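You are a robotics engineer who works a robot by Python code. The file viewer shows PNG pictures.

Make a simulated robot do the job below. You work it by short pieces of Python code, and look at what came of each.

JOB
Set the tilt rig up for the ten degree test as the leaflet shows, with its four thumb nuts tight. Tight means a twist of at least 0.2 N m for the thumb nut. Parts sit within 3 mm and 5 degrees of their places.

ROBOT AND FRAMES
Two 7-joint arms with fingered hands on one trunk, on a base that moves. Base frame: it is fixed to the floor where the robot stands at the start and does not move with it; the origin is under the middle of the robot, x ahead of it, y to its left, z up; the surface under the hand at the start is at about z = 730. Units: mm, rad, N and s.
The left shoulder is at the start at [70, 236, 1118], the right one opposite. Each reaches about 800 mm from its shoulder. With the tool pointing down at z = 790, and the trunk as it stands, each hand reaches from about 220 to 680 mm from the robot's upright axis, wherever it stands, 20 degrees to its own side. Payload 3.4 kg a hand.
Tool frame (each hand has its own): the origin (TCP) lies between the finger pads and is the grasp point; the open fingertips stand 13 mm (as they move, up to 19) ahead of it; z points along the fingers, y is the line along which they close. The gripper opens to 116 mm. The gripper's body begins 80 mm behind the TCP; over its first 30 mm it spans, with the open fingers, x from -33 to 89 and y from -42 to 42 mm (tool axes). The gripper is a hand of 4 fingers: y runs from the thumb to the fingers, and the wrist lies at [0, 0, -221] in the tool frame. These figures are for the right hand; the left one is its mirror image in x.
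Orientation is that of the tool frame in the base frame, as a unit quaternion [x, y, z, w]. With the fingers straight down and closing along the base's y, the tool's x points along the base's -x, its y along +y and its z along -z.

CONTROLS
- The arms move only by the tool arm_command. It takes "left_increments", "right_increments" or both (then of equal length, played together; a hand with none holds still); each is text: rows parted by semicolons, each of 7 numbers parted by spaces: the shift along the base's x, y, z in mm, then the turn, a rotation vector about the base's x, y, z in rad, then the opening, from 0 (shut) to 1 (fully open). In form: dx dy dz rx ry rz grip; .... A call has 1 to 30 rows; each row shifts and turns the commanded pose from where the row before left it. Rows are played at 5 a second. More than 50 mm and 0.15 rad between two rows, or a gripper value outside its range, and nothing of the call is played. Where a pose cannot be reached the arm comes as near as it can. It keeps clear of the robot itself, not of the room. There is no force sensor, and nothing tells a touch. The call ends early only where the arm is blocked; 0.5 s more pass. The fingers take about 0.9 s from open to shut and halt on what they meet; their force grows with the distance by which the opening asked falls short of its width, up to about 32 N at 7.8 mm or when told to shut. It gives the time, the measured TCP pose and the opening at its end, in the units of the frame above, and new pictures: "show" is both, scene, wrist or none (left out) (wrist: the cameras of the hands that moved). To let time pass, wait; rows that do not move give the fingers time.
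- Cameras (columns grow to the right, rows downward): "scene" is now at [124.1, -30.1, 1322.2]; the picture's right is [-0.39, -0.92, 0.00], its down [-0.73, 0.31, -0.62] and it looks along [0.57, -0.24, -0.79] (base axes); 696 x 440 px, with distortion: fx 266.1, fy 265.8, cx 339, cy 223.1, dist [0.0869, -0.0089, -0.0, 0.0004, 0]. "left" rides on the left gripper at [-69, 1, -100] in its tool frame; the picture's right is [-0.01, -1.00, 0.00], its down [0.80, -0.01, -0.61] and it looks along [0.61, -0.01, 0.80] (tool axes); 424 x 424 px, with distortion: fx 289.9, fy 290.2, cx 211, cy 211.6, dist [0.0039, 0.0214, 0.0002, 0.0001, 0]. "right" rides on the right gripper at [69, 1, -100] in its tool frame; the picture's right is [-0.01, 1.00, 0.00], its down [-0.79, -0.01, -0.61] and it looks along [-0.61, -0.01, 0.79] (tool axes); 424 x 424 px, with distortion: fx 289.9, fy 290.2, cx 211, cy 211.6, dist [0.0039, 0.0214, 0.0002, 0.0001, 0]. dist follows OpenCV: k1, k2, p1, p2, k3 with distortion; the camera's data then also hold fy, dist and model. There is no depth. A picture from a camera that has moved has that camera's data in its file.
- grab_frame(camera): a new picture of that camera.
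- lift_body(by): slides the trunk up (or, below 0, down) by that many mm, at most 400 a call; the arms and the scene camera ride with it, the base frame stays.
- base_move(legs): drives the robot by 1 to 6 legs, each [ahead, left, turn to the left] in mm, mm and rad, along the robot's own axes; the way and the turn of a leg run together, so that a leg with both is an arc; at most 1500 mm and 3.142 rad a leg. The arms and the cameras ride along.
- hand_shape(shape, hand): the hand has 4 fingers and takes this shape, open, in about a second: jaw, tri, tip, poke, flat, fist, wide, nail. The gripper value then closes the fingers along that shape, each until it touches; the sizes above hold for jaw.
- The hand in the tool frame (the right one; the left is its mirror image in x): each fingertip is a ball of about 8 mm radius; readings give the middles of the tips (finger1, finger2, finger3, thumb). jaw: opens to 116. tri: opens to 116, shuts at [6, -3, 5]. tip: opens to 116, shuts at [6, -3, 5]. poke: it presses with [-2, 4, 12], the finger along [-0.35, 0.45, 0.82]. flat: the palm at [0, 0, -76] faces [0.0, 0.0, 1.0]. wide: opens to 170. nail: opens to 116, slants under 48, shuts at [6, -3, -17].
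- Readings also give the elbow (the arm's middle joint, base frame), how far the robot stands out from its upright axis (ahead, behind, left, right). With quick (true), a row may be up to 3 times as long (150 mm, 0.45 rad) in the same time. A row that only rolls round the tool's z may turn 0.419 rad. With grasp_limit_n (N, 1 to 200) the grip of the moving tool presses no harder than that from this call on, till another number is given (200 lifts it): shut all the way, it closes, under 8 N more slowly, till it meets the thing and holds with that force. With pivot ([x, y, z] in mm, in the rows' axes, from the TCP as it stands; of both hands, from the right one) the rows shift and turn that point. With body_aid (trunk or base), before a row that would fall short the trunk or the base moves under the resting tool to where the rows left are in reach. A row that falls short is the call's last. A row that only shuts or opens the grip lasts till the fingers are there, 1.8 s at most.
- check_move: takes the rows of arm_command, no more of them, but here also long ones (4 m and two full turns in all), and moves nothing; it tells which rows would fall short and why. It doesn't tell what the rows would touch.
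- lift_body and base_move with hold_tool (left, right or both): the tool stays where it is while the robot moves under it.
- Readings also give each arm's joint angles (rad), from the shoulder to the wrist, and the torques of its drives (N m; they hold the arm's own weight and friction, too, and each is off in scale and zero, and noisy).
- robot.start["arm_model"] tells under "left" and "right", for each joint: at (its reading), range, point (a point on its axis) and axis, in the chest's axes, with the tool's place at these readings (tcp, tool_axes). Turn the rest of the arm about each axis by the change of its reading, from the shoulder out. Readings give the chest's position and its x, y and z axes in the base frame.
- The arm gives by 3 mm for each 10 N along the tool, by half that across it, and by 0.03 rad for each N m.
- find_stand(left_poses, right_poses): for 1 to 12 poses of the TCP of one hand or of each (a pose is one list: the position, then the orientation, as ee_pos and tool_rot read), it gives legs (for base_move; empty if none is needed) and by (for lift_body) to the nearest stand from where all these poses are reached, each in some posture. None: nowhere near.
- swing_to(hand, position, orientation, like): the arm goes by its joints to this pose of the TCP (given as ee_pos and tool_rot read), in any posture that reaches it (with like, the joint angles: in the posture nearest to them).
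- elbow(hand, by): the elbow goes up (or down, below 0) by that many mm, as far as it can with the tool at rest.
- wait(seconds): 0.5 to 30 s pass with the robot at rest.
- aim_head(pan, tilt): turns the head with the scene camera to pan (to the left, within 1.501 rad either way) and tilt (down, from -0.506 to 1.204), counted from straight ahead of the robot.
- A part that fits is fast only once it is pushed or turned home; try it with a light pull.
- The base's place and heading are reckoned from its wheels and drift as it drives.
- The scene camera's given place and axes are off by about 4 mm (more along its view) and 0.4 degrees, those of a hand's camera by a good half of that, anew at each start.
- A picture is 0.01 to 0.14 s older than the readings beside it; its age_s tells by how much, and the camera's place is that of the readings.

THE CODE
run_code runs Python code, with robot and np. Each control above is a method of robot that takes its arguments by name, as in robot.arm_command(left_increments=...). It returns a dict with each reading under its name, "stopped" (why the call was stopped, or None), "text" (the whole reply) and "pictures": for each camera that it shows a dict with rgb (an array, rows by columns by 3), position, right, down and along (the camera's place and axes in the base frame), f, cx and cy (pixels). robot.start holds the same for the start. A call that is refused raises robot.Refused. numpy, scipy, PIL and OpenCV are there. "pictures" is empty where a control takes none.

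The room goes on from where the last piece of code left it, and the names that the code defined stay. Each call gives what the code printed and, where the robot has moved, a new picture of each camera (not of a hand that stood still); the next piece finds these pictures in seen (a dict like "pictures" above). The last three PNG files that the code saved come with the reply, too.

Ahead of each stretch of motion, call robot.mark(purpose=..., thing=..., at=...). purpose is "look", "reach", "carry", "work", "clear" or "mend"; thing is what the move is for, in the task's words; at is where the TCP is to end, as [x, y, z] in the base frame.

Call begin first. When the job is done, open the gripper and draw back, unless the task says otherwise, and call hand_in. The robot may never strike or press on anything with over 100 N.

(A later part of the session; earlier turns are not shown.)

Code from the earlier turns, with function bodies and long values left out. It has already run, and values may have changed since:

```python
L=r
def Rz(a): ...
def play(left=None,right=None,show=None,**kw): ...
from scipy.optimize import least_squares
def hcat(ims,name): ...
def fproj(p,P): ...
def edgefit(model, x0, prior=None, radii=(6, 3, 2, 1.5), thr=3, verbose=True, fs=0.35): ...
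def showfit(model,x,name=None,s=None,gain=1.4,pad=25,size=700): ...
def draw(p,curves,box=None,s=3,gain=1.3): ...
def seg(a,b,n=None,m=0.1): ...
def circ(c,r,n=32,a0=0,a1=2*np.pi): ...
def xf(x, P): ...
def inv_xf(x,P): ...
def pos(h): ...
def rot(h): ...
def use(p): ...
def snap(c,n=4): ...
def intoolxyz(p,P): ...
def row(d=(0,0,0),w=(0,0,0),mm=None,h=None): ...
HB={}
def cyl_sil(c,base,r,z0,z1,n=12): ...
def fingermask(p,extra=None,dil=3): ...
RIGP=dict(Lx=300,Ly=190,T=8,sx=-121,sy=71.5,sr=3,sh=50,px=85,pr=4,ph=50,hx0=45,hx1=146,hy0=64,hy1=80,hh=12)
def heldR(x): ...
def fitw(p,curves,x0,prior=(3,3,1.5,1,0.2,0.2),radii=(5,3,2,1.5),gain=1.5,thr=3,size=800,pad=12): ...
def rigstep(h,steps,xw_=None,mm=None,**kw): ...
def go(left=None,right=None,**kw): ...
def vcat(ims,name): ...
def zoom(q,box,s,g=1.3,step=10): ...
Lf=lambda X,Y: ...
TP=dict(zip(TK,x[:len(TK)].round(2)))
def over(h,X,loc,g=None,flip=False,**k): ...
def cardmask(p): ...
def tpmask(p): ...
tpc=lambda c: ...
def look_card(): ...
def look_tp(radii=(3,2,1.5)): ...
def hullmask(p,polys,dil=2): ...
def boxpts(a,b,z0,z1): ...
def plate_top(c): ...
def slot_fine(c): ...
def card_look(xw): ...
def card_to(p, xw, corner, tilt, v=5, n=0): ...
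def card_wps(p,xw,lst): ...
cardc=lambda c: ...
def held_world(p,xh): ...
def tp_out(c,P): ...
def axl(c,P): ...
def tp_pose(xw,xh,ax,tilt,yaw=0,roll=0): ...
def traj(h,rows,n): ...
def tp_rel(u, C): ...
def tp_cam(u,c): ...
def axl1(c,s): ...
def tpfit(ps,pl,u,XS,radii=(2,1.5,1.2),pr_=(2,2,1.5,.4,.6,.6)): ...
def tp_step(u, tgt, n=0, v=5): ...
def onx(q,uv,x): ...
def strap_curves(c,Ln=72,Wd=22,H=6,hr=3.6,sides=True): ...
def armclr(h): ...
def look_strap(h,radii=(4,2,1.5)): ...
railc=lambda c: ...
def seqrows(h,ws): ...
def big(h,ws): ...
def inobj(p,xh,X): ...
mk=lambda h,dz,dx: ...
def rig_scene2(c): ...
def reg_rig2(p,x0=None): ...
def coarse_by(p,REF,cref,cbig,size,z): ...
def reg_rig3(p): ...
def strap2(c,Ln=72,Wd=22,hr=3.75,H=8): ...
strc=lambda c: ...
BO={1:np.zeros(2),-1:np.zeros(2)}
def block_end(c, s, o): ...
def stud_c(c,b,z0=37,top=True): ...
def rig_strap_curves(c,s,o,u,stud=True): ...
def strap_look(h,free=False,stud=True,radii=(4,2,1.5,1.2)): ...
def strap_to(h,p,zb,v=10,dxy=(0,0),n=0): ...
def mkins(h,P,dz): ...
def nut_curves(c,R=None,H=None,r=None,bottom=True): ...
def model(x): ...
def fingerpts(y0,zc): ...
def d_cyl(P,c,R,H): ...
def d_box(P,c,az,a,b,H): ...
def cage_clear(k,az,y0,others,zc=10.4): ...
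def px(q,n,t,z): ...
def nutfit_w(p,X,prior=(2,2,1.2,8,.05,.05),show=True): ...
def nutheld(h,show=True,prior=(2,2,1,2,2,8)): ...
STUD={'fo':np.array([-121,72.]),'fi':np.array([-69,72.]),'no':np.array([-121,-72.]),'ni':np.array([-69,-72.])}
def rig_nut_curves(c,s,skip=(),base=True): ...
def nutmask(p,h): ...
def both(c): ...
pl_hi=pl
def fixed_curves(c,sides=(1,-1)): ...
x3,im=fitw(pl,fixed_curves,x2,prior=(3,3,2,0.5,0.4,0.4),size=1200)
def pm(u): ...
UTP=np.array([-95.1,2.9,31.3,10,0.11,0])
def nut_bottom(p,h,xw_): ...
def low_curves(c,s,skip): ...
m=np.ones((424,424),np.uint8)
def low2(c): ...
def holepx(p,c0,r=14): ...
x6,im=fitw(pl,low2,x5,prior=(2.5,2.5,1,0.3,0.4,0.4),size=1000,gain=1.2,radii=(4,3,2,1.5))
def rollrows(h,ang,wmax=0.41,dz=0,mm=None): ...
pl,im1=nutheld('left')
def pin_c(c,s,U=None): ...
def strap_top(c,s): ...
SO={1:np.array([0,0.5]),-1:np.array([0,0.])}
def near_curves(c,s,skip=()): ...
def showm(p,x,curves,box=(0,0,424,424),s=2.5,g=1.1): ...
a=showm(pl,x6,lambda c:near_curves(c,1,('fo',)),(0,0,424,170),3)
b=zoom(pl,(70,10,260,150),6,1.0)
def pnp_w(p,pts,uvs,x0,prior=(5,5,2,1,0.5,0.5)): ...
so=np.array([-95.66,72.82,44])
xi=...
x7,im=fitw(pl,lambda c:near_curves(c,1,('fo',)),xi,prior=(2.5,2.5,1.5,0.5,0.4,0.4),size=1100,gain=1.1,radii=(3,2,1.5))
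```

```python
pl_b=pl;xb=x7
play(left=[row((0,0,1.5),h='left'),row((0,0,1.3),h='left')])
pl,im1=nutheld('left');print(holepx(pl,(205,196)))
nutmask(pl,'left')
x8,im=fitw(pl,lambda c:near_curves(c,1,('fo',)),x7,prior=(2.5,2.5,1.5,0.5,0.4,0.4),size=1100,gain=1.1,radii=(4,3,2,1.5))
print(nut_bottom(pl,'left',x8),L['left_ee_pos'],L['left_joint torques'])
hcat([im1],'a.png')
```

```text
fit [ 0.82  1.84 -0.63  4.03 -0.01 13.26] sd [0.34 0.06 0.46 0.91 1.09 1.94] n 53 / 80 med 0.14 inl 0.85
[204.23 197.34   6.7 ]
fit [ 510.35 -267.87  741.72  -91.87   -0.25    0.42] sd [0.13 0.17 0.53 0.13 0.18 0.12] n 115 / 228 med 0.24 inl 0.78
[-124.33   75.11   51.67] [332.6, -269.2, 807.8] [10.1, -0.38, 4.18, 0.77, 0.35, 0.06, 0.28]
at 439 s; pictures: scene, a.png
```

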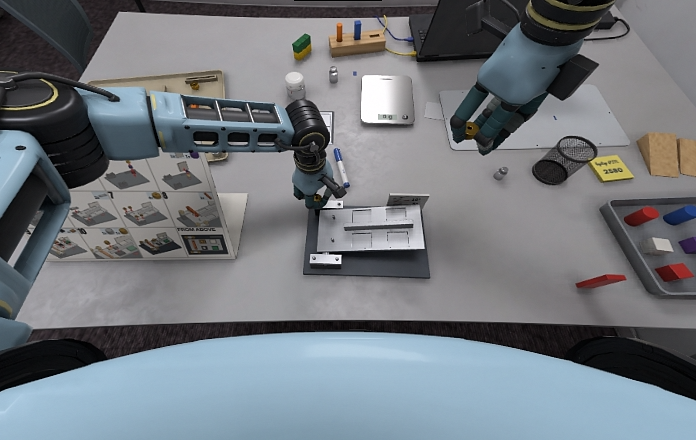

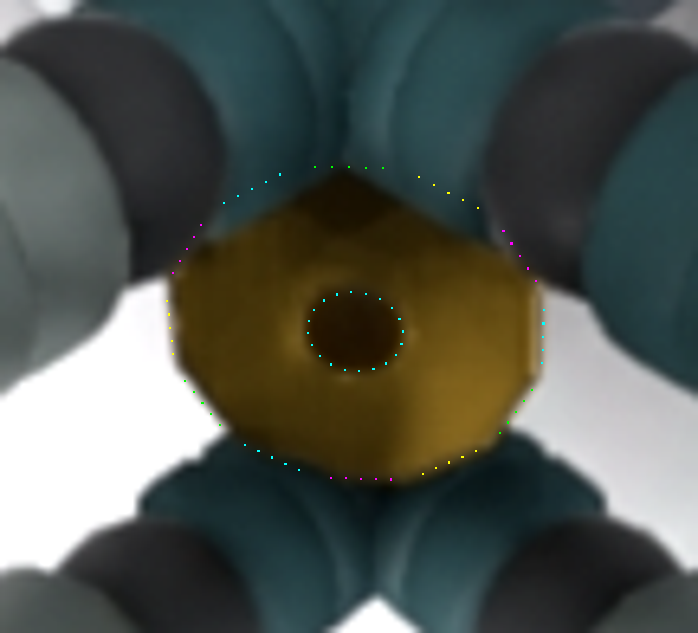

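```python
pl_c=pl;xc=x8
def nut_b(h,frac=0.6): return HB[h][:3]+heldR(np.r_[HB[h][:3],HB[h][3:5]*frac,0])@np.array([0,0,-14.8])
def nut_at(p,h,xw_): return inv_xf(xw_,p['tp']+p['tR'].apply(nut_b(h)))
def spinrows(h,ang,piv,wmax=0.36,d=(0,0,0),mm=None,R0=None):
    # turn clockwise (seen from above) by ang about the upright line through tool point piv; d: extra shift, base frame
    n=int(np.ceil(abs(ang)/wmax+1));w=np.ones(n);w[0]=w[-1]=0.5;w=w/w.sum();v=(R0 or rot(h)).apply(piv);out=[]
    for f in w:
        v2=Rz(-ang*f).apply(v);out.append(row(v-v2+np.array(d)*f,(0,0,-ang*f),mm=mm,h=h));v=v2
    return out
use(pl);print(nut_at(pl,'left',x8))
d=xf(x8,[[*STUD['fo'],53.0]])[0]-xf(x8,[nut_at(pl,'left',x8)])[0];print(d)
ang=-np.radians(192+135.7)
rl=spinrows('left',ang,[1.0,1.2,0],0.40,d)
robot.mark(purpose="mend",thing="thumb nut",at=[float(v) for v in pos('left')+d])
go(rl,quick=True)
pl,im1=nutheld('left');print(holepx(pl,(205,196)),L['left_joint angles'],L['left_ee_pos'])
nutmask(pl,'left')
x9,im=fitw(pl,lambda c:near_curves(c,1,('fo',)),x8,prior=(2.5,2.5,1.5,0.5,0.4,0.4),size=1200,gain=1.1,radii=(6,4,3,2,1.5))
print(nut_at(pl,'left',x9))
vcat([im,im1],'a.png')
```

```text
[-124.76   74.66   51.68]
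[-3.46 -1.77  1.31]
fit [ 1.16  1.76 -0.52  3.58 -2.53 14.27] sd [0.32 0.06 0.45 0.87 1.01 1.8 ] n 60 / 80 med 0.27 inl 0.65
[202.52 197.89   7.97] [1.257, 0.391, -1.637, 1.536, -1.868, 1.379, 2.976] [330.7, -272.1, 808.6]
fit [ 510.53 -265.96  742.59  -91.98   -0.1     0.46] sd [0.18 0.14 0.59 0.14 0.2  0.13] n 96 / 228 med 0.23 inl 0.77
[-120.83   73.47   52.04]
at 443 s; pictures: scene, left, a.png
```

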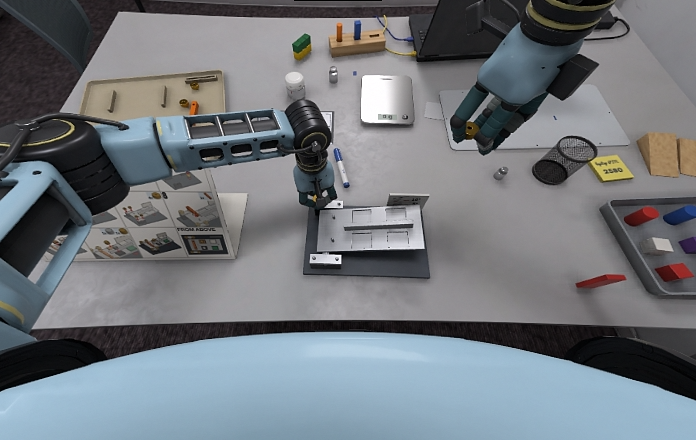

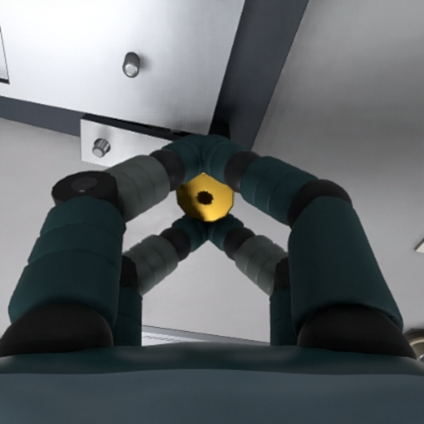

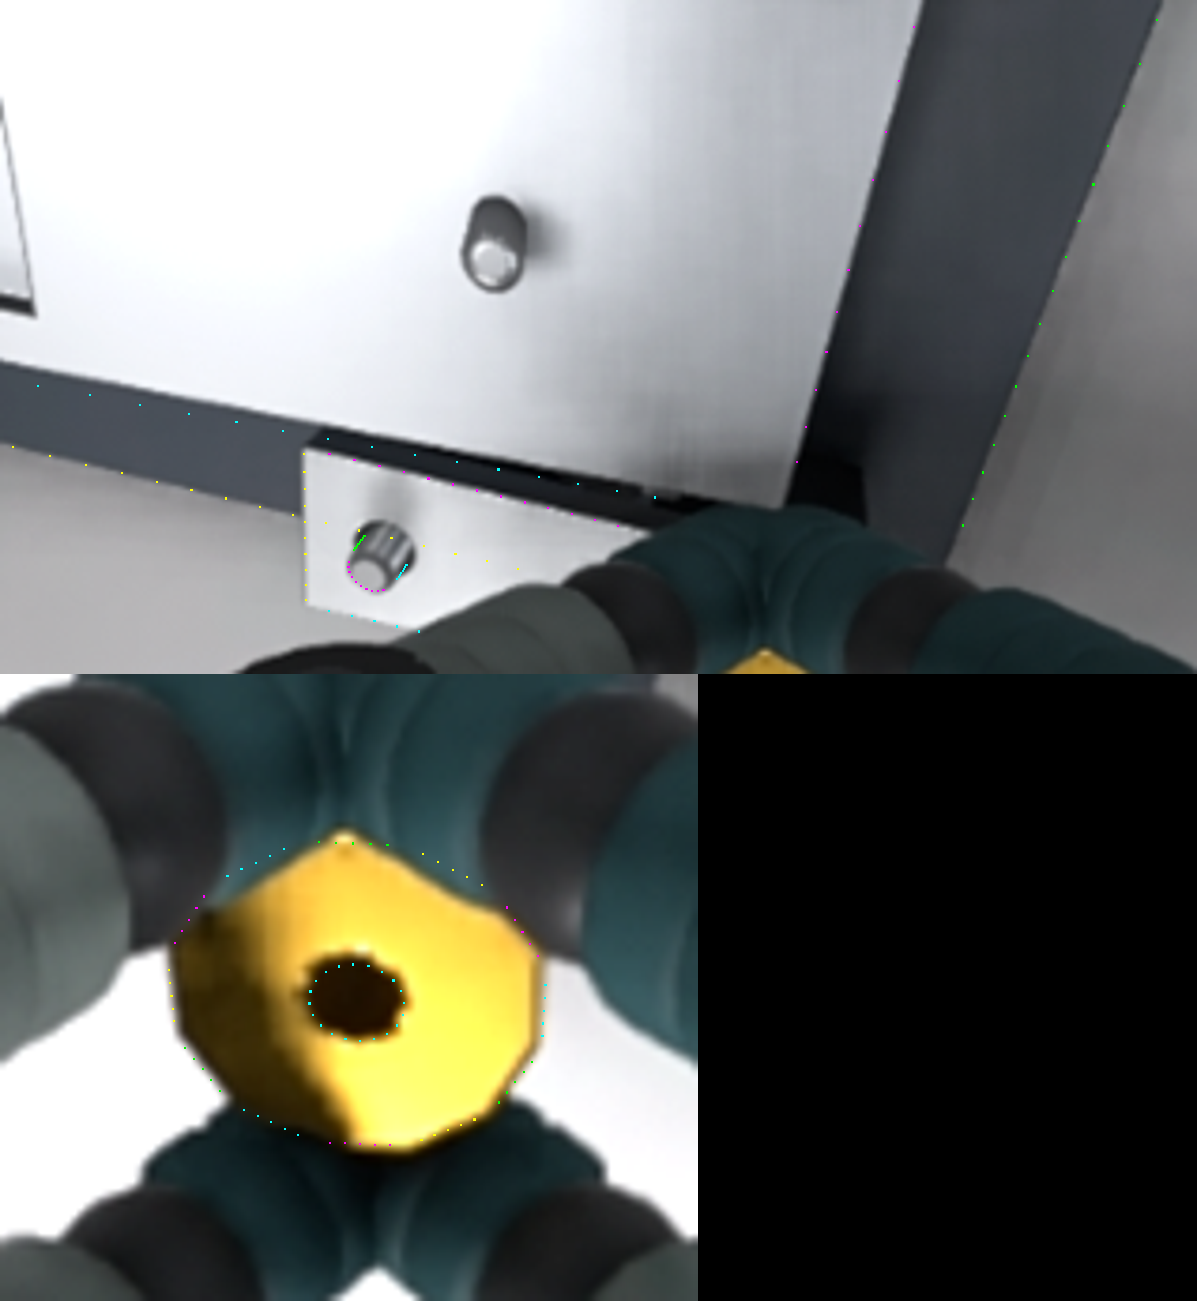

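```python
pl_d=pl;xd=x9
views=[(pl_hi,x3),(pl_b,xb),(pl_c,xc),(pl_d,xd)]
def geo_curves(c,g,first):
    # g: plate x,y,z,yaw ; far strap x,y,z,yaw ; far studs x,y,top ; pin x,y,h
    U=np.array([-95+g[0],g[1],31.3+g[2],10,g[3],0]);out=[]
    out+=[tp_rel(U,C) for C in [seg([-20,55,0],[120,55,0],40,0.02),seg([TP['x0'],-55,0],[TP['x0'],55,0],30,0.03)]]
    if first: out+=[tp_rel(U,seg([-20,-55,0],[20,-55,0],12,0.02))]
    so=np.array([-95+g[4],72+g[5],44+g[6]]);a,b=36.05,10.8;Rs=Rz(np.radians(g[7]))
    for P,Q,n_ in (([-a,b],[a,b],24),([-a,-b],[a,-b],24),([a,-b],[a,b],10),([-a,-b],[-a,b],10)):
        out.append(Rs.apply(seg([*P,-.3],[*Q,-.3],n_,0.04))+so)
    sb=np.array([-95+g[8]+(-26 if first else 26),72+g[9],0]);an=np.arctan2(c[1]-sb[1],c[0]-sb[0])
    out+=cyl_sil(c,sb,2.9,47,50+g[10],6)
    out.append(circ(sb+[0,0,51+g[10]],2.2,12))
    a_,b_=RIGP['Lx']/2,RIGP['Ly']/2
    out+=[seg([-a_,b_,0],[-100 if first else -100,b_,0],10,0.01)] if first else [seg([-55,b_,0],[60,b_,0],30,0.01)]
    out+=[seg([-a_,-b_,0 if c[0]>-a_ else -10],[-a_,b_,0 if c[0]>-a_ else -10],40,0.02)]
    if not first:
        b=tp_rel(U,[[17.5+g[11],30+g[12],0]])[0];t=tp_rel(U,[[17.5+g[11],30+g[12],12+g[13]]])[0];v=np.cross(t-b,c-b);v/=np.linalg.norm(v)
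        out+=[seg(b+k*3*v,t+k*3*v,8,0.15) for k in(1,-1)]
        an=np.arctan2(c[1]-b[1],c[0]-b[0])
        out.append(tp_rel(U,circ([17.5+g[11],30+g[12],0],3,8,an-1.1,an+1.1)));out.append(tp_rel(U,circ([17.5+g[11],30+g[12],11.3+g[13]],3,8,an+np.pi-1.1,an+np.pi+1.1)))
    return out
def bm(z):
    g=z[:14];o=[]
    for i,(p,x) in enumerate(views):
        xx=z[14+6*i:20+6*i];o+=[(p,xf(xx,C)) for C in geo_curves(inv_xf(xx,p['position']),g,i==0)]
    return o
z0=np.r_[-0.1,1.5,0,0, -0.66,0.8,0,0, -0.66,0.32,0, 0,0,0, np.concatenate([v[1] for v in views])]
pri=np.r_[1,3,2,0.7, 1.5,1.5,2,1, 1.5,1.5,2, 2,1,3, np.tile([2,2,1.0,0.4,0.4,0.4],4)]
z=edgefit(bm,z0,prior=pri,radii=(5,4,3,2,1.5),verbose=False)
print(z[:14].round(2));print(z[14:].reshape(-1,6).round(2))
ims=showfit(lambda z:[(p,C,(lambda uv:(uv[:,1]<175)&(uv[:,1]>0)&(uv[:,0]>0)&(uv[:,0]<423))(fproj(p,C))) for p,C in bm(z)],z,None,gain=1.0,size=1100,pad=5)
vcat([ims[0],ims[2],ims[3]],'a.png')
print(nut_at(pl,'left',z[32:38]))
```

```text
[-0.01  1.66 -1.07 -0.22 -0.27  0.58 -0.25  0.5  -0.41  0.19  1.71 -0.32  0.11  1.21]
[[ 509.9  -264.97  740.03  -92.19    0.45    0.67]
 [ 510.38 -266.8   741.38  -92.14   -0.1     0.28]
 [ 510.28 -267.35  741.65  -92.22   -0.05    0.08]
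 [ 510.8  -265.56  741.96  -92.23   -0.07    0.34]]
[-120.65   72.71   52.86]
at 443 s; pictures: a.png
```

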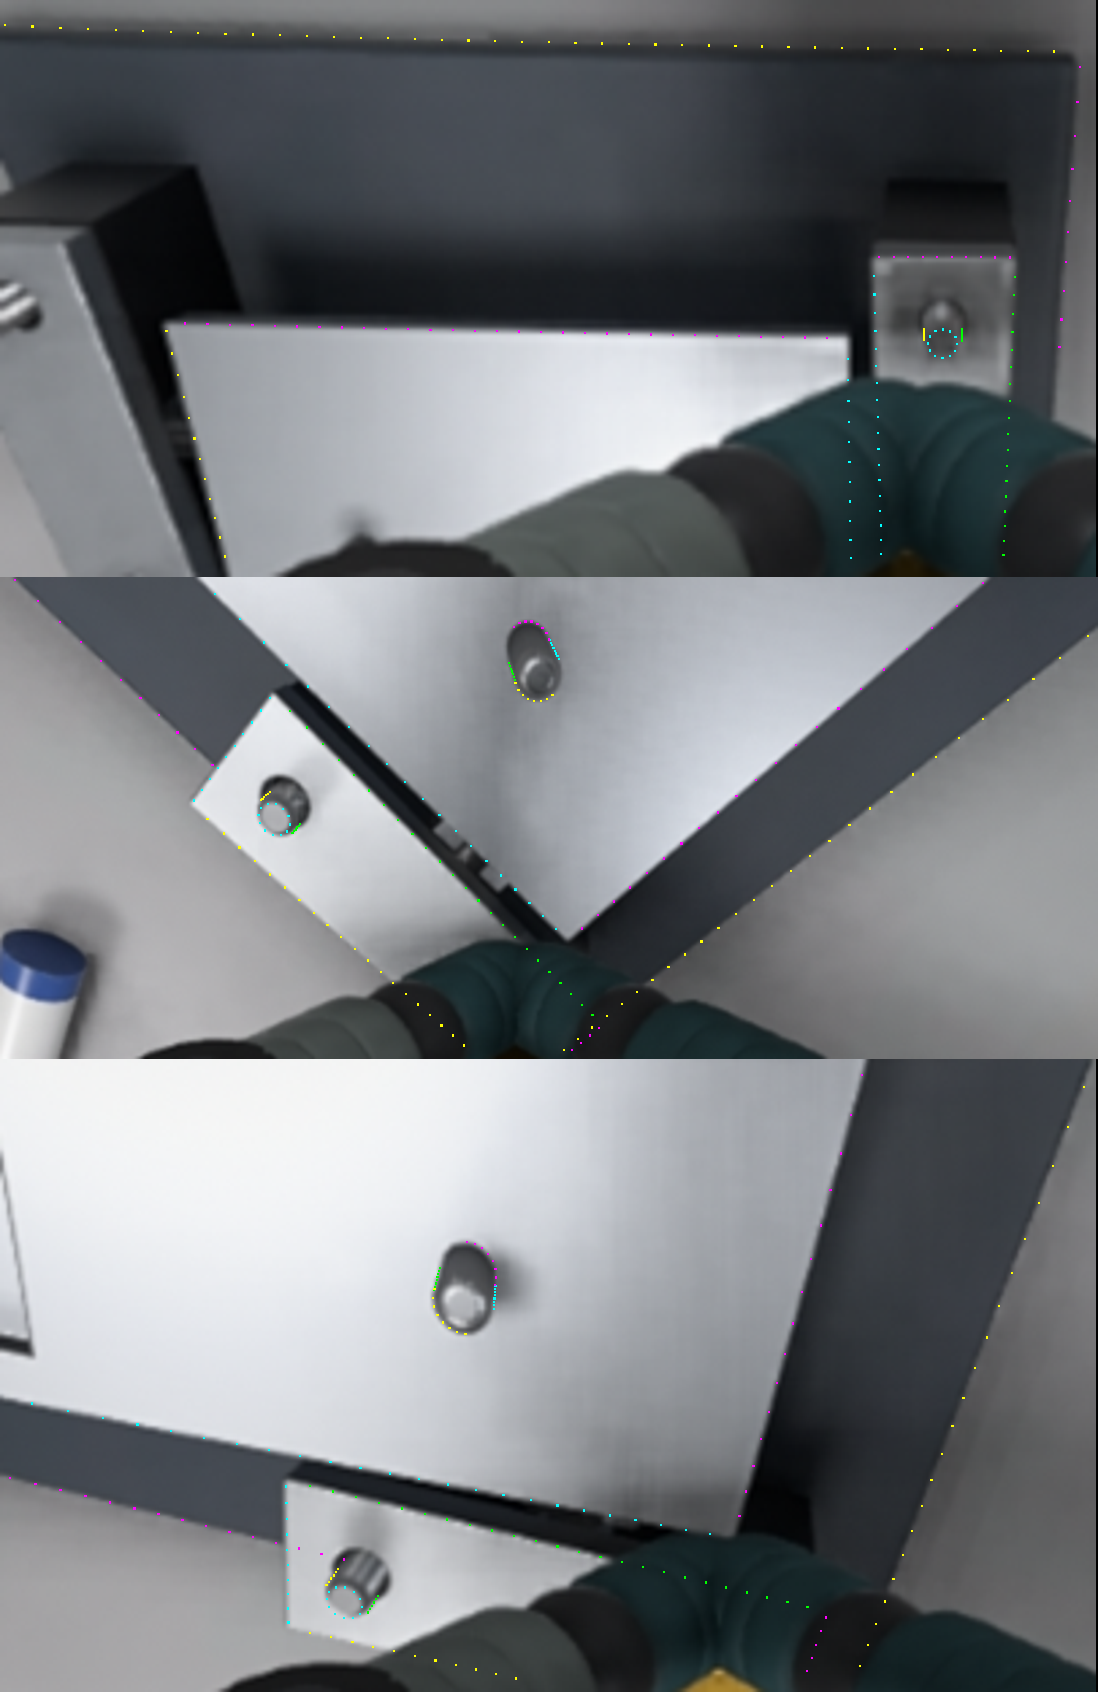

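```python
GEO=z[:14].copy();UTP=np.array([-95+GEO[0],GEO[1],31.3+GEO[2],10,GEO[3],0])
STUD['fo']=np.array([-121.41,72.19]);STUD['fi']=np.array([-69.41,72.19])
xl=z[32:38].copy()
def farfit(p,x0,prior=(2,2,0.8,0.3,0.3,0.3),radii=(5,3,2,1.5),verbose=True):
    cc=inv_xf(x0,p['position']);cs=geo_curves(cc,GEO,False)
    return fitw(p,lambda c:cs,x0,prior=prior,size=1000,gain=1.0,radii=radii)
rigstep('left',[(-0.7,-0.3,-1.6),(0,0,-1.6),(0,0,-1.0)],xw_=xl)
pl,im1=nutheld('left');nutmask(pl,'left')
xl,im=farfit(pl,xl)
print(nut_at(pl,'left',xl),L['left_ee_pos'],L['left_joint torques'])
vcat([im,im1],'a.png')
```

```text
fit [ 1.13  1.71 -0.65  2.78 -2.86 14.7 ] sd [0.31 0.06 0.44 0.85 1.05 1.76] n 60 / 80 med 0.26 inl 0.6
fit [ 508.81 -266.25  741.41  -92.45   -0.03   -0.08] sd [0.14 0.07 0.34 0.07 0.1  0.09] n 140 / 264 med 0.12 inl 0.94
[-121.16   72.32   49.36] [331.4, -271.1, 803.9] [9.09, -0.27, 3.92, 1.86, 0.23, 0.0, 0.22]
at 444 s; pictures: scene, left, a.png
```

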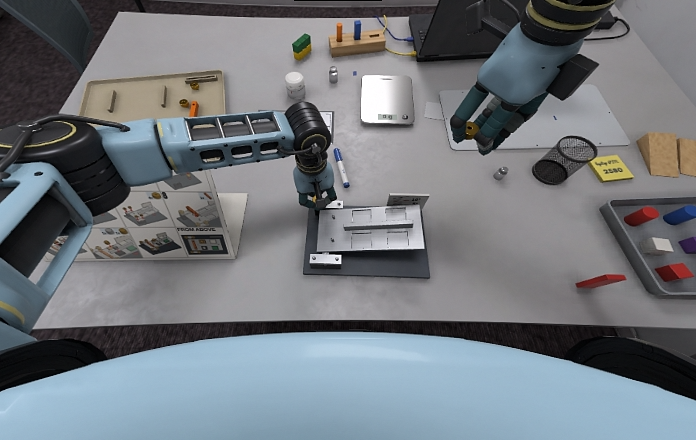

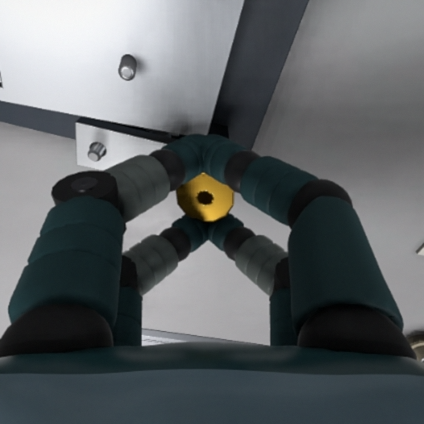

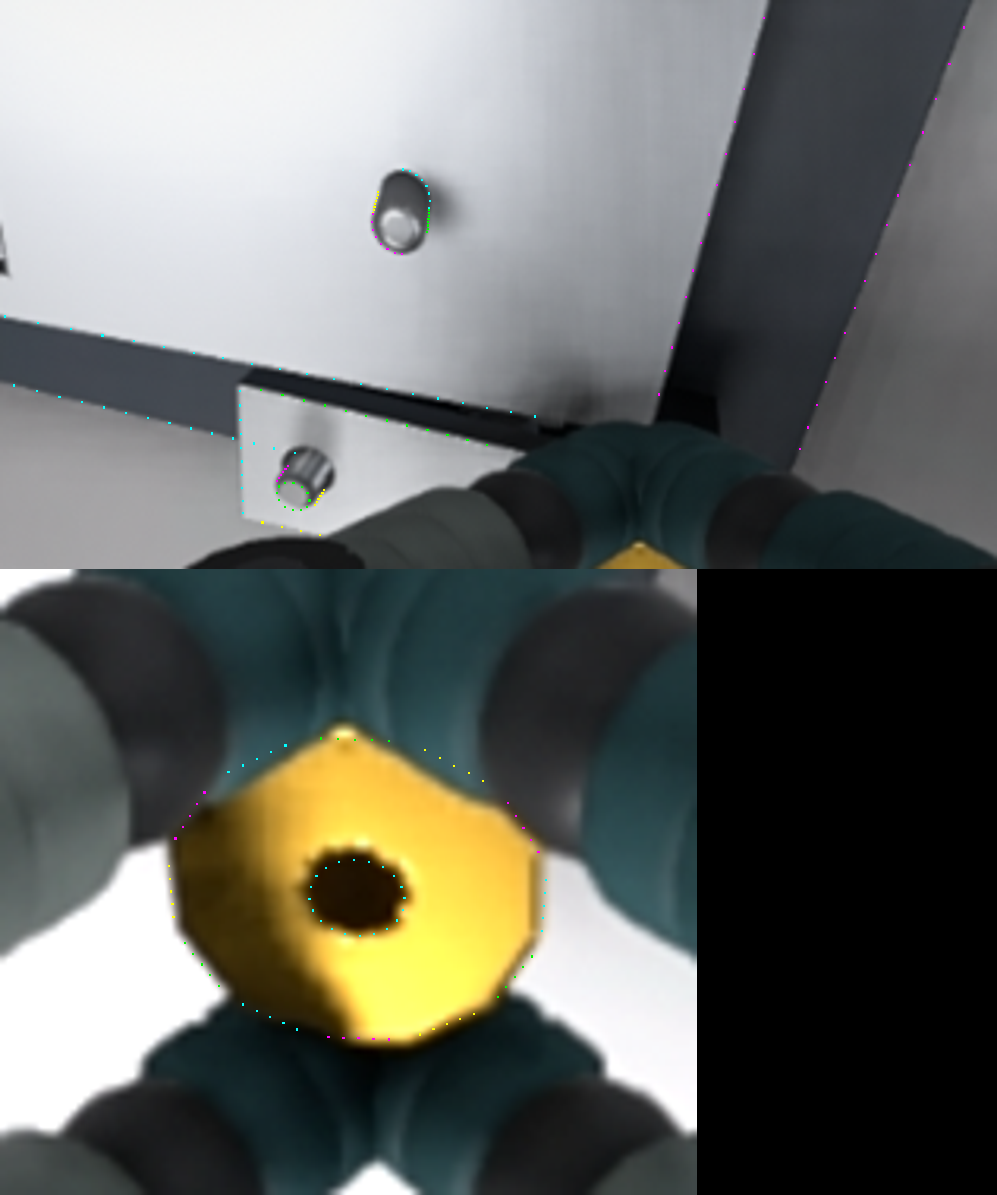

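```python
robot.mark(purpose="work",thing="thumb nut",at=[float(v) for v in pos('left')-[0,0,3]])
rl=[row((0,0,-1.3),h='left')]+spinrows('left',np.radians(104),[0.8,1.1,0],0.3,(0,0,-1.2))
go(rl,quick=True)
pl,im1=nutheld('left');pl['mask']=(m>0)|fingermask(pl,dil=1)
xa,im=fitw(pl,low2,x6,prior=(2.5,2.5,1,0.3,0.4,0.4),size=900,gain=1.2,radii=(4,3,2,1.5))
print(nut_at(pl,'left',xa),L['left_ee_pos'],L['left_joint torques'])
hcat([im,im1],'a.png')
```

```text
fit [ 1.05  1.35 -0.52  0.99 -1.82  7.5 ] sd [0.36 0.06 0.5  1.02 1.5  2.34] n 49 / 80 med 0.25 inl 0.8
fit [ 509.97 -265.27  742.39  -92.14    0.02    0.9 ] sd [0.09 0.09 0.58 0.05 0.13 0.26] n 153 / 320 med 0.13 inl 0.87
[-120.75   72.     44.89] [333.3, -274.7, 802.7] [10.1, 0.81, 3.51, 1.63, 0.17, 0.32, 0.23]
at 446 s; pictures: scene, left, a.png
```

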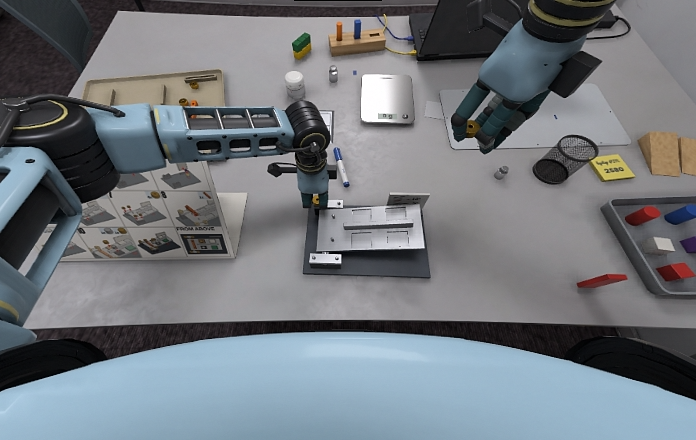

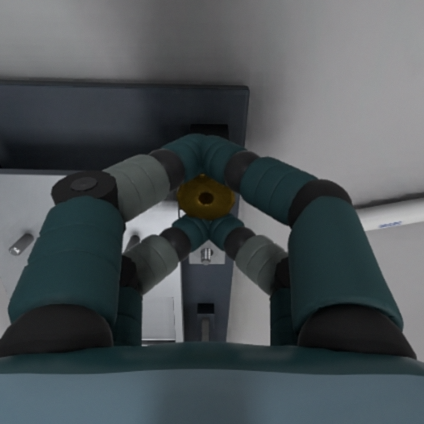

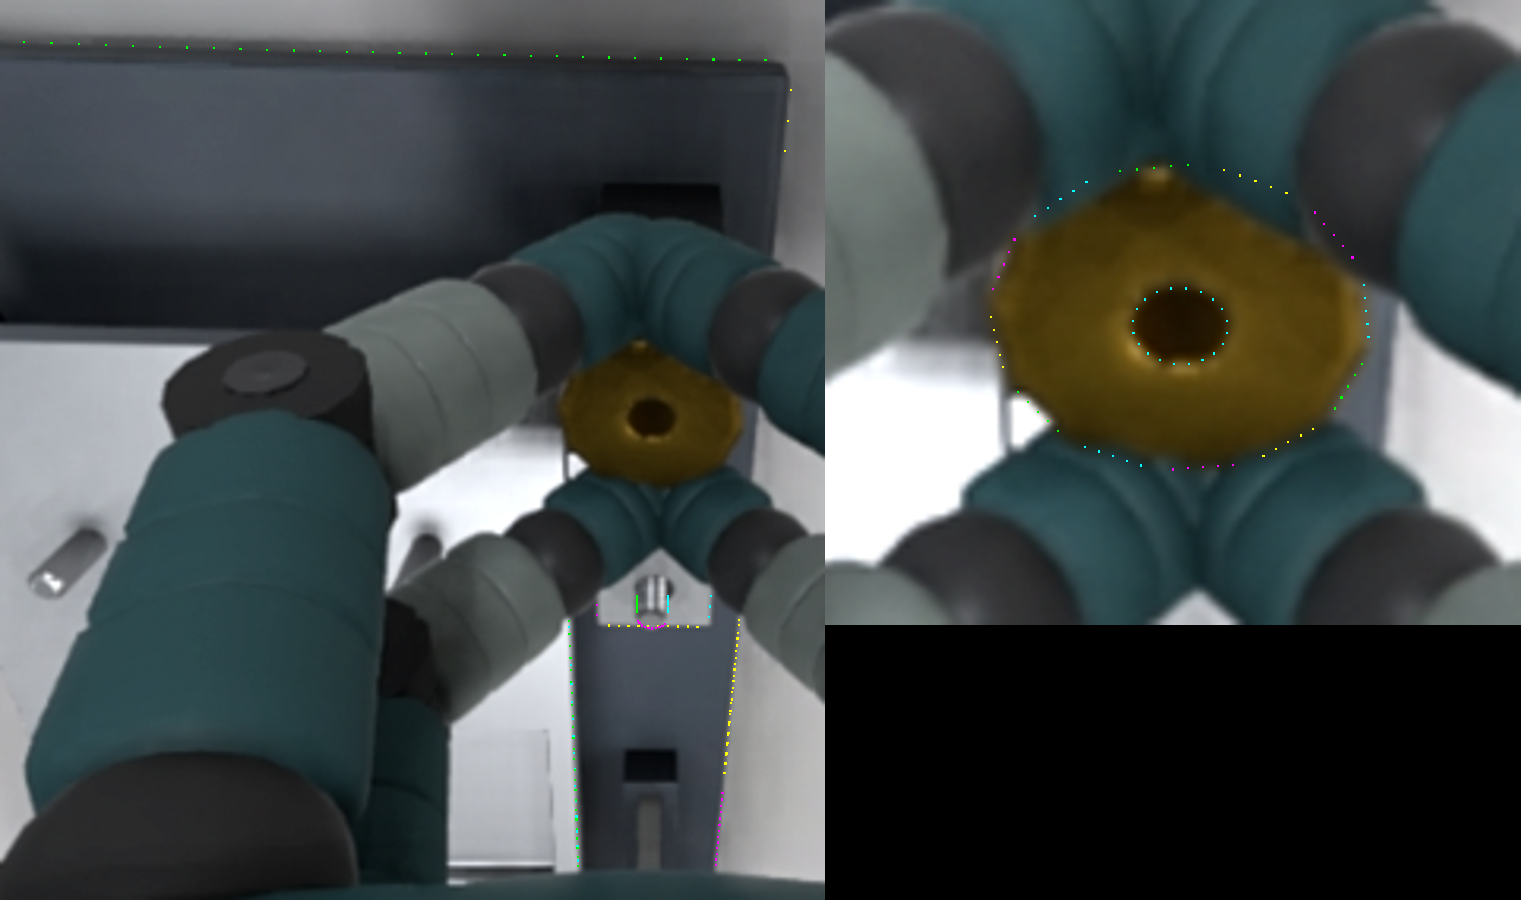

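```python
rl=[row((0,0,-1.0),h='left')]+spinrows('left',np.radians(222),[0.8,1.1,0],0.34,(0,0,-1.2))
go(rl,quick=True)
pl,im1=nutheld('left');nutmask(pl,'left')
xl2,im=farfit(pl,z[26:32],radii=(7,5,3,2,1.5))
print(nut_at(pl,'left',xl2),L['left_ee_pos'],L['left_joint torques'],L['left_joint angles'],L['left_fingertips'])
vcat([im,im1],'a.png')
```

```text
fit [ 1.65  1.85 -1.81  0.88 -0.85 14.33] sd [0.31 0.05 0.43 0.86 1.06 1.77] n 50 / 80 med 0.18 inl 0.96
fit [ 509.24 -266.59  742.93  -92.49   -0.06   -0.22] sd [0.09 0.1  0.29 0.07 0.1  0.08] n 155 / 264 med 0.17 inl 0.93
[-122.07   72.65   45.76] [328.6, -272.4, 801.5] [9.55, -1.64, 4.54, 1.51, 0.63, -0.33, 0.25] [1.45, 0.351, -1.906, 1.531, -1.686, 1.192, -2.676] [[-18.4, 5.5, 4.0], [18.7, 2.8, 3.1], [19.2, -3.0, 4.2], [-18.6, 0.1, 1.9]]
at 449 s; pictures: scene, left, a.png
```

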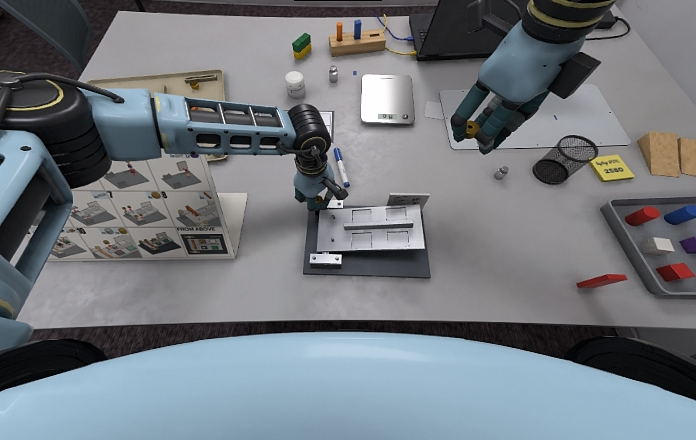

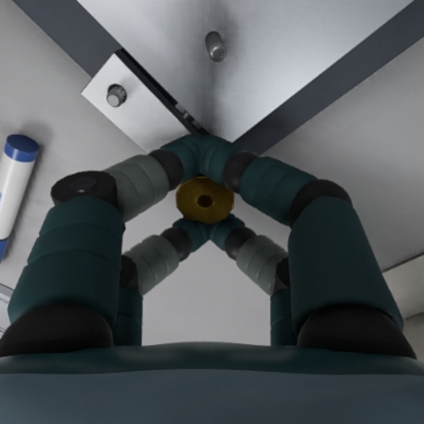

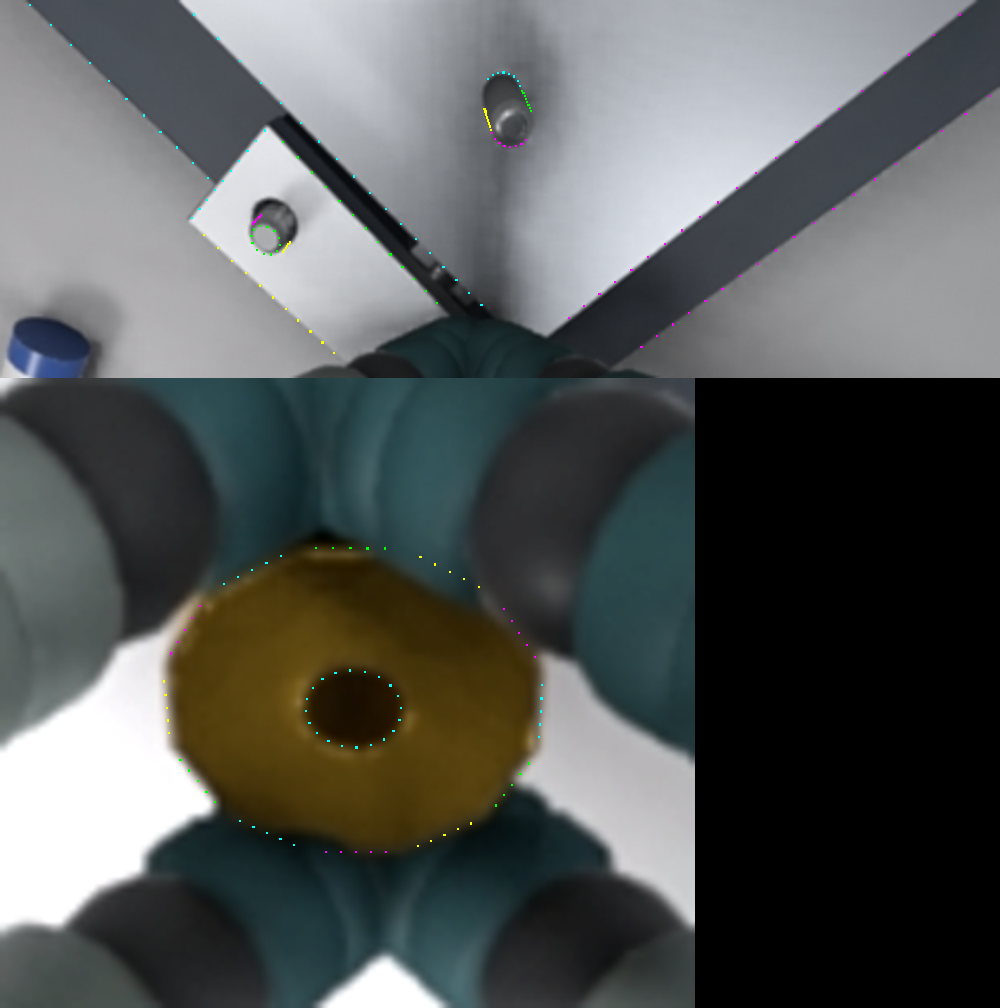

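```python
PIV={'left':np.array([0.5,0.7,0])}
rl=[row(mm=15,h='left')]+spinrows('left',-np.radians(324),PIV['left'],0.42,(0,0,1.5),mm=15)
go(rl,quick=True)
pl=snap('left',6);nutmask(pl,'left')
xl,im=farfit(pl,xl,radii=(7,5,3,2,1.5))
def nut_on(p,xw_,k,ztop,R_=None,lat=0.8):
    # nut on its stud: x,y,top height, yaw (rig frame, mod 30)
    import io,contextlib
    q=dict(p);q['mask']=fingermask(p,dil=2);cc=inv_xf(xw_,p['position']);best=None
    def model(x):
        R=Rz(np.radians(x[3]));cs=nut_curves(R.inv().apply(cc-x[:3]) if 0 else cl,R=R_)
        return [(q,xf(xw_,R.apply(C)+x[:3])) for C in cs]
    for ph in (0,7.5,15,22.5):
        x0=np.array([*STUD[k],ztop,ph]);cl=Rz(-np.radians(ph)).apply(cc-x0[:3]);f=io.StringIO()
        with contextlib.redirect_stdout(f): x=edgefit(model,x0,prior=(lat,lat,3,10),radii=(5,3,2,1.5),thr=1.5)
        s=-float(f.getvalue().split('inl')[1])+float(f.getvalue().split('med')[1].split()[0])
        if best is None or s<best[0]: best=(s,x,f.getvalue(),cl)
    cl=best[3];print(best[2],end='');return best[1],showfit(model,best[1],None,gain=1.5,size=600)[0]
xn,im1=nut_on(pl,xl,'fo',60.5)
print(intoolxyz(pl,xf(xl,[xn[:3]])[0]),L['left_joint angles'])
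hcat([im,im1],'a.png')
```

```text
fit [ 508.65 -266.06  742.15  -92.51   -0.03   -0.28] sd [0.15 0.07 0.35 0.07 0.11 0.1 ] n 125 / 264 med 0.15 inl 0.88
fit [-121.06   72.53   61.4    32.14] sd [0.07 0.2  0.3  1.42] n 100 / 100 med 0.35 inl 0.58
[ 1.03  0.85 -0.9 ] [1.246, 0.386, -1.646, 1.524, -1.876, 1.367, 2.937]
at 454 s; pictures: scene, left, a.png
```

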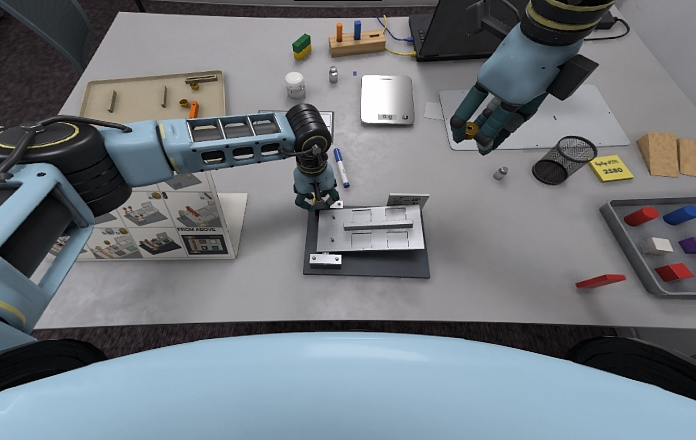

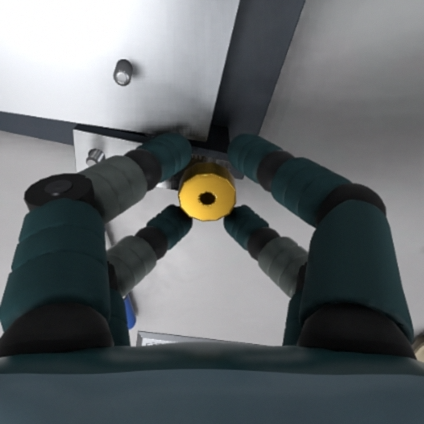

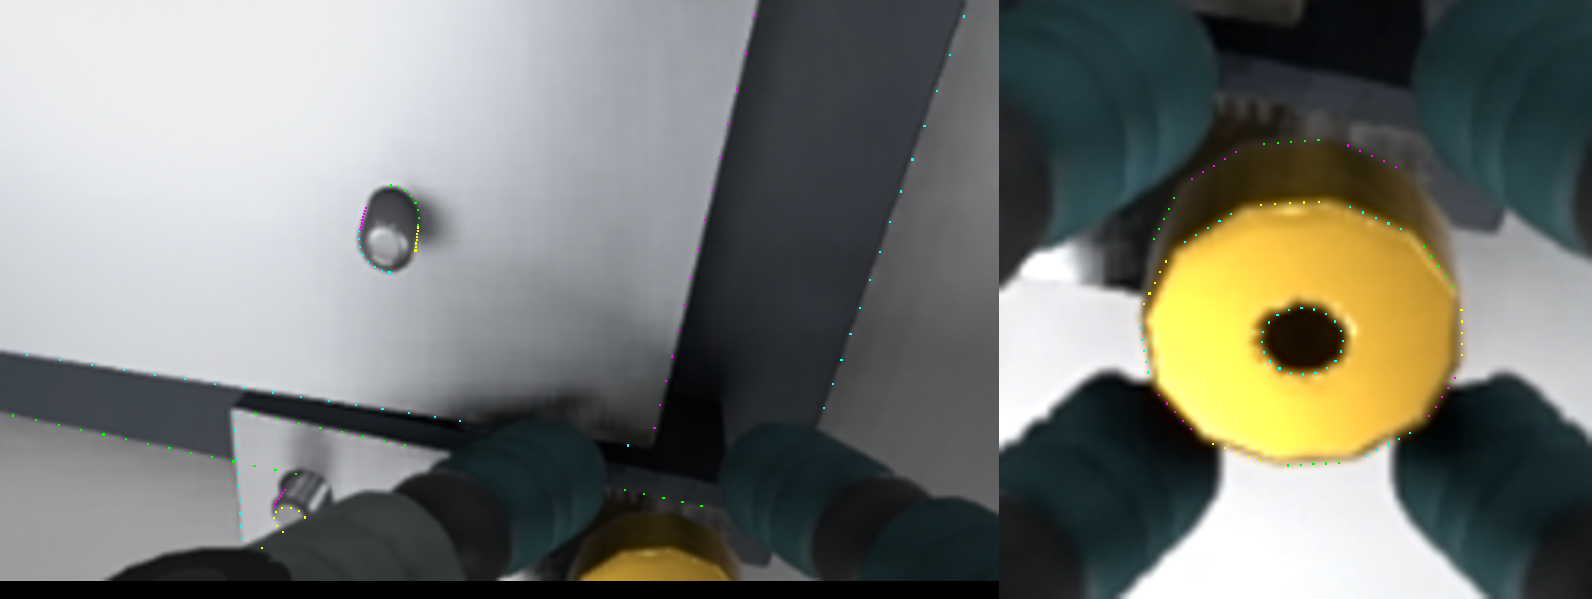

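```python
rl=[row(mm=0,h='left')]+spinrows('left',np.radians(324),PIV['left'],0.40,(0,0,-1.2),mm=0)
go(rl,quick=True)
pl,im1=nutheld('left');nutmask(pl,'left')
xl2,im=farfit(pl,xl2,radii=(7,5,3,2,1.5))
print(nut_at(pl,'left',xl2),L['left_ee_pos'],L['left_joint torques'],L['left_joint angles'],L['left_fingertips'])
vcat([im,im1],'a.png')
```

```text
fit [ 1.01  1.08 -0.94  1.13 -0.31  7.51] sd [0.33 0.06 0.45 0.99 1.38 2.05] n 47 / 80 med 0.2 inl 0.89
fit [ 509.15 -265.77  742.55  -92.51   -0.23   -0.45] sd [0.09 0.1  0.3  0.08 0.1  0.08] n 156 / 264 med 0.2 inl 0.85
[-121.99   72.62   45.03] [330.9, -272.4, 800.8] [9.26, -0.3, 3.47, 0.66, 0.26, 0.21, 0.24] [1.452, 0.346, -1.909, 1.524, -1.682, 1.19, -2.679] [[-19.1, 5.3, 3.6], [18.9, 2.9, 2.7], [18.9, -2.9, 3.9], [-18.9, -0.8, 1.0]]
at 458 s; pictures: scene, left, a.png
```

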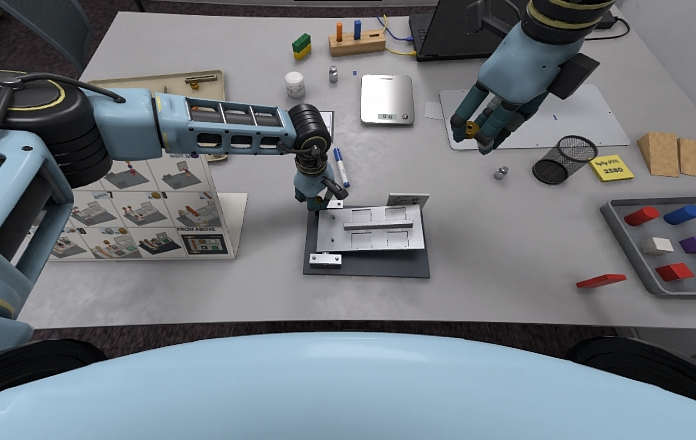

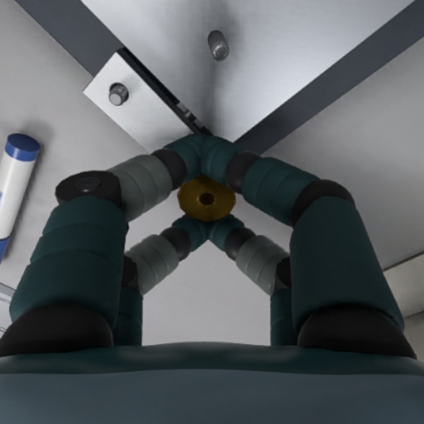

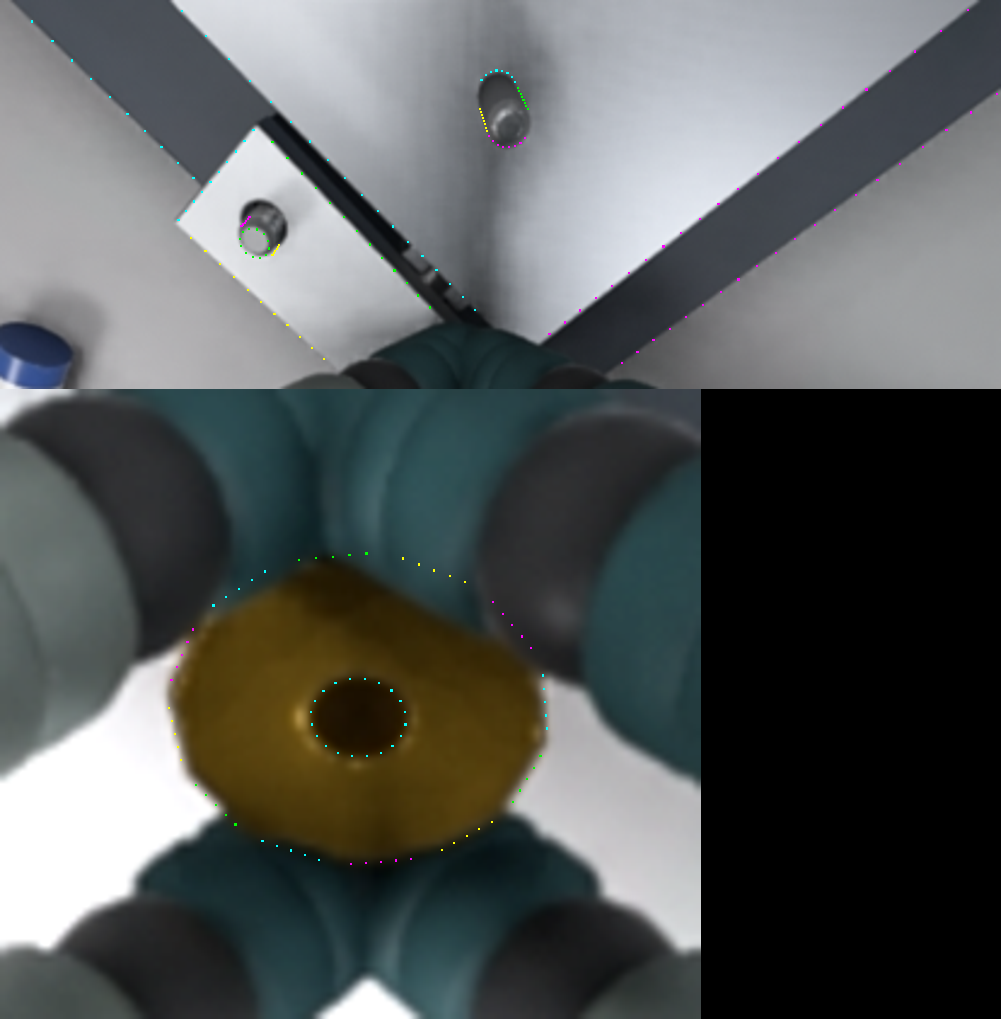

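```python
def cage_cycle(h,deg=324,dz=-0.9,d=(0,0,0),mm=15):
    go(**{h:[row(mm=mm,h=h)]+spinrows(h,-np.radians(deg),PIV[h],0.44,d,mm=mm)},quick=True)
    p0=snap(h,6)
    go(**{h:[row(mm=0,h=h)]+spinrows(h,np.radians(deg),PIV[h],0.42,(0,0,dz),mm=0)},quick=True)
    return p0
xn0,_=nut_on(pl,xl2,'fo',60)
p0=cage_cycle('left');nutmask(p0,'left')
xl,im=farfit(p0,xl,radii=(7,5,3,2,1.5));xn,im0=nut_on(p0,xl,'fo',60)
pl,im1=nutheld('left');nutmask(pl,'left')
xl2,im=farfit(pl,xl2,radii=(7,5,3,2,1.5));xn2,im2=nut_on(pl,xl2,'fo',59)
print(nut_at(pl,'left',xl2),L['left_ee_pos'],L['left_joint torques'],L['left_fingertips'])
hcat([im0,im2],'a.png')
```

```text
fit [-121.57   72.44   60.14   10.95] sd [0.24 0.22 0.43 2.  ] n 48 / 100 med 0.19 inl 0.88
fit [ 509.05 -265.7   743.12  -92.67   -0.1    -0.39] sd [0.15 0.08 0.37 0.08 0.11 0.1 ] n 116 / 264 med 0.15 inl 0.87
fit [-121.75   73.44   59.11   11.13] sd [0.07 0.23 0.36 1.55] n 97 / 100 med 0.37 inl 0.67
fit [ 1.37  1.19 -1.1   0.95  0.33 13.3 ] sd [0.31 0.06 0.42 0.92 1.31 1.83] n 49 / 80 med 0.13 inl 0.9
fit [ 508.22 -267.63  741.79  -92.36   -0.23   -0.46] sd [0.08 0.1  0.29 0.07 0.1  0.08] n 134 / 264 med 0.16 inl 0.81
fit [-121.37   72.63   59.54    4.78] sd [0.22 0.21 0.38 1.88] n 51 / 100 med 0.17 inl 0.86
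[-121.78   72.89   44.39] [330.6, -271.4, 799.7] [8.73, -1.21, 3.54, 1.23, 0.61, -0.01, 0.22] [[-19.2, 4.5, 4.5], [19.0, 3.4, 3.8], [18.8, -2.7, 3.4], [-18.5, 1.0, 1.3]]
at 466 s; pictures: scene, a.png
```

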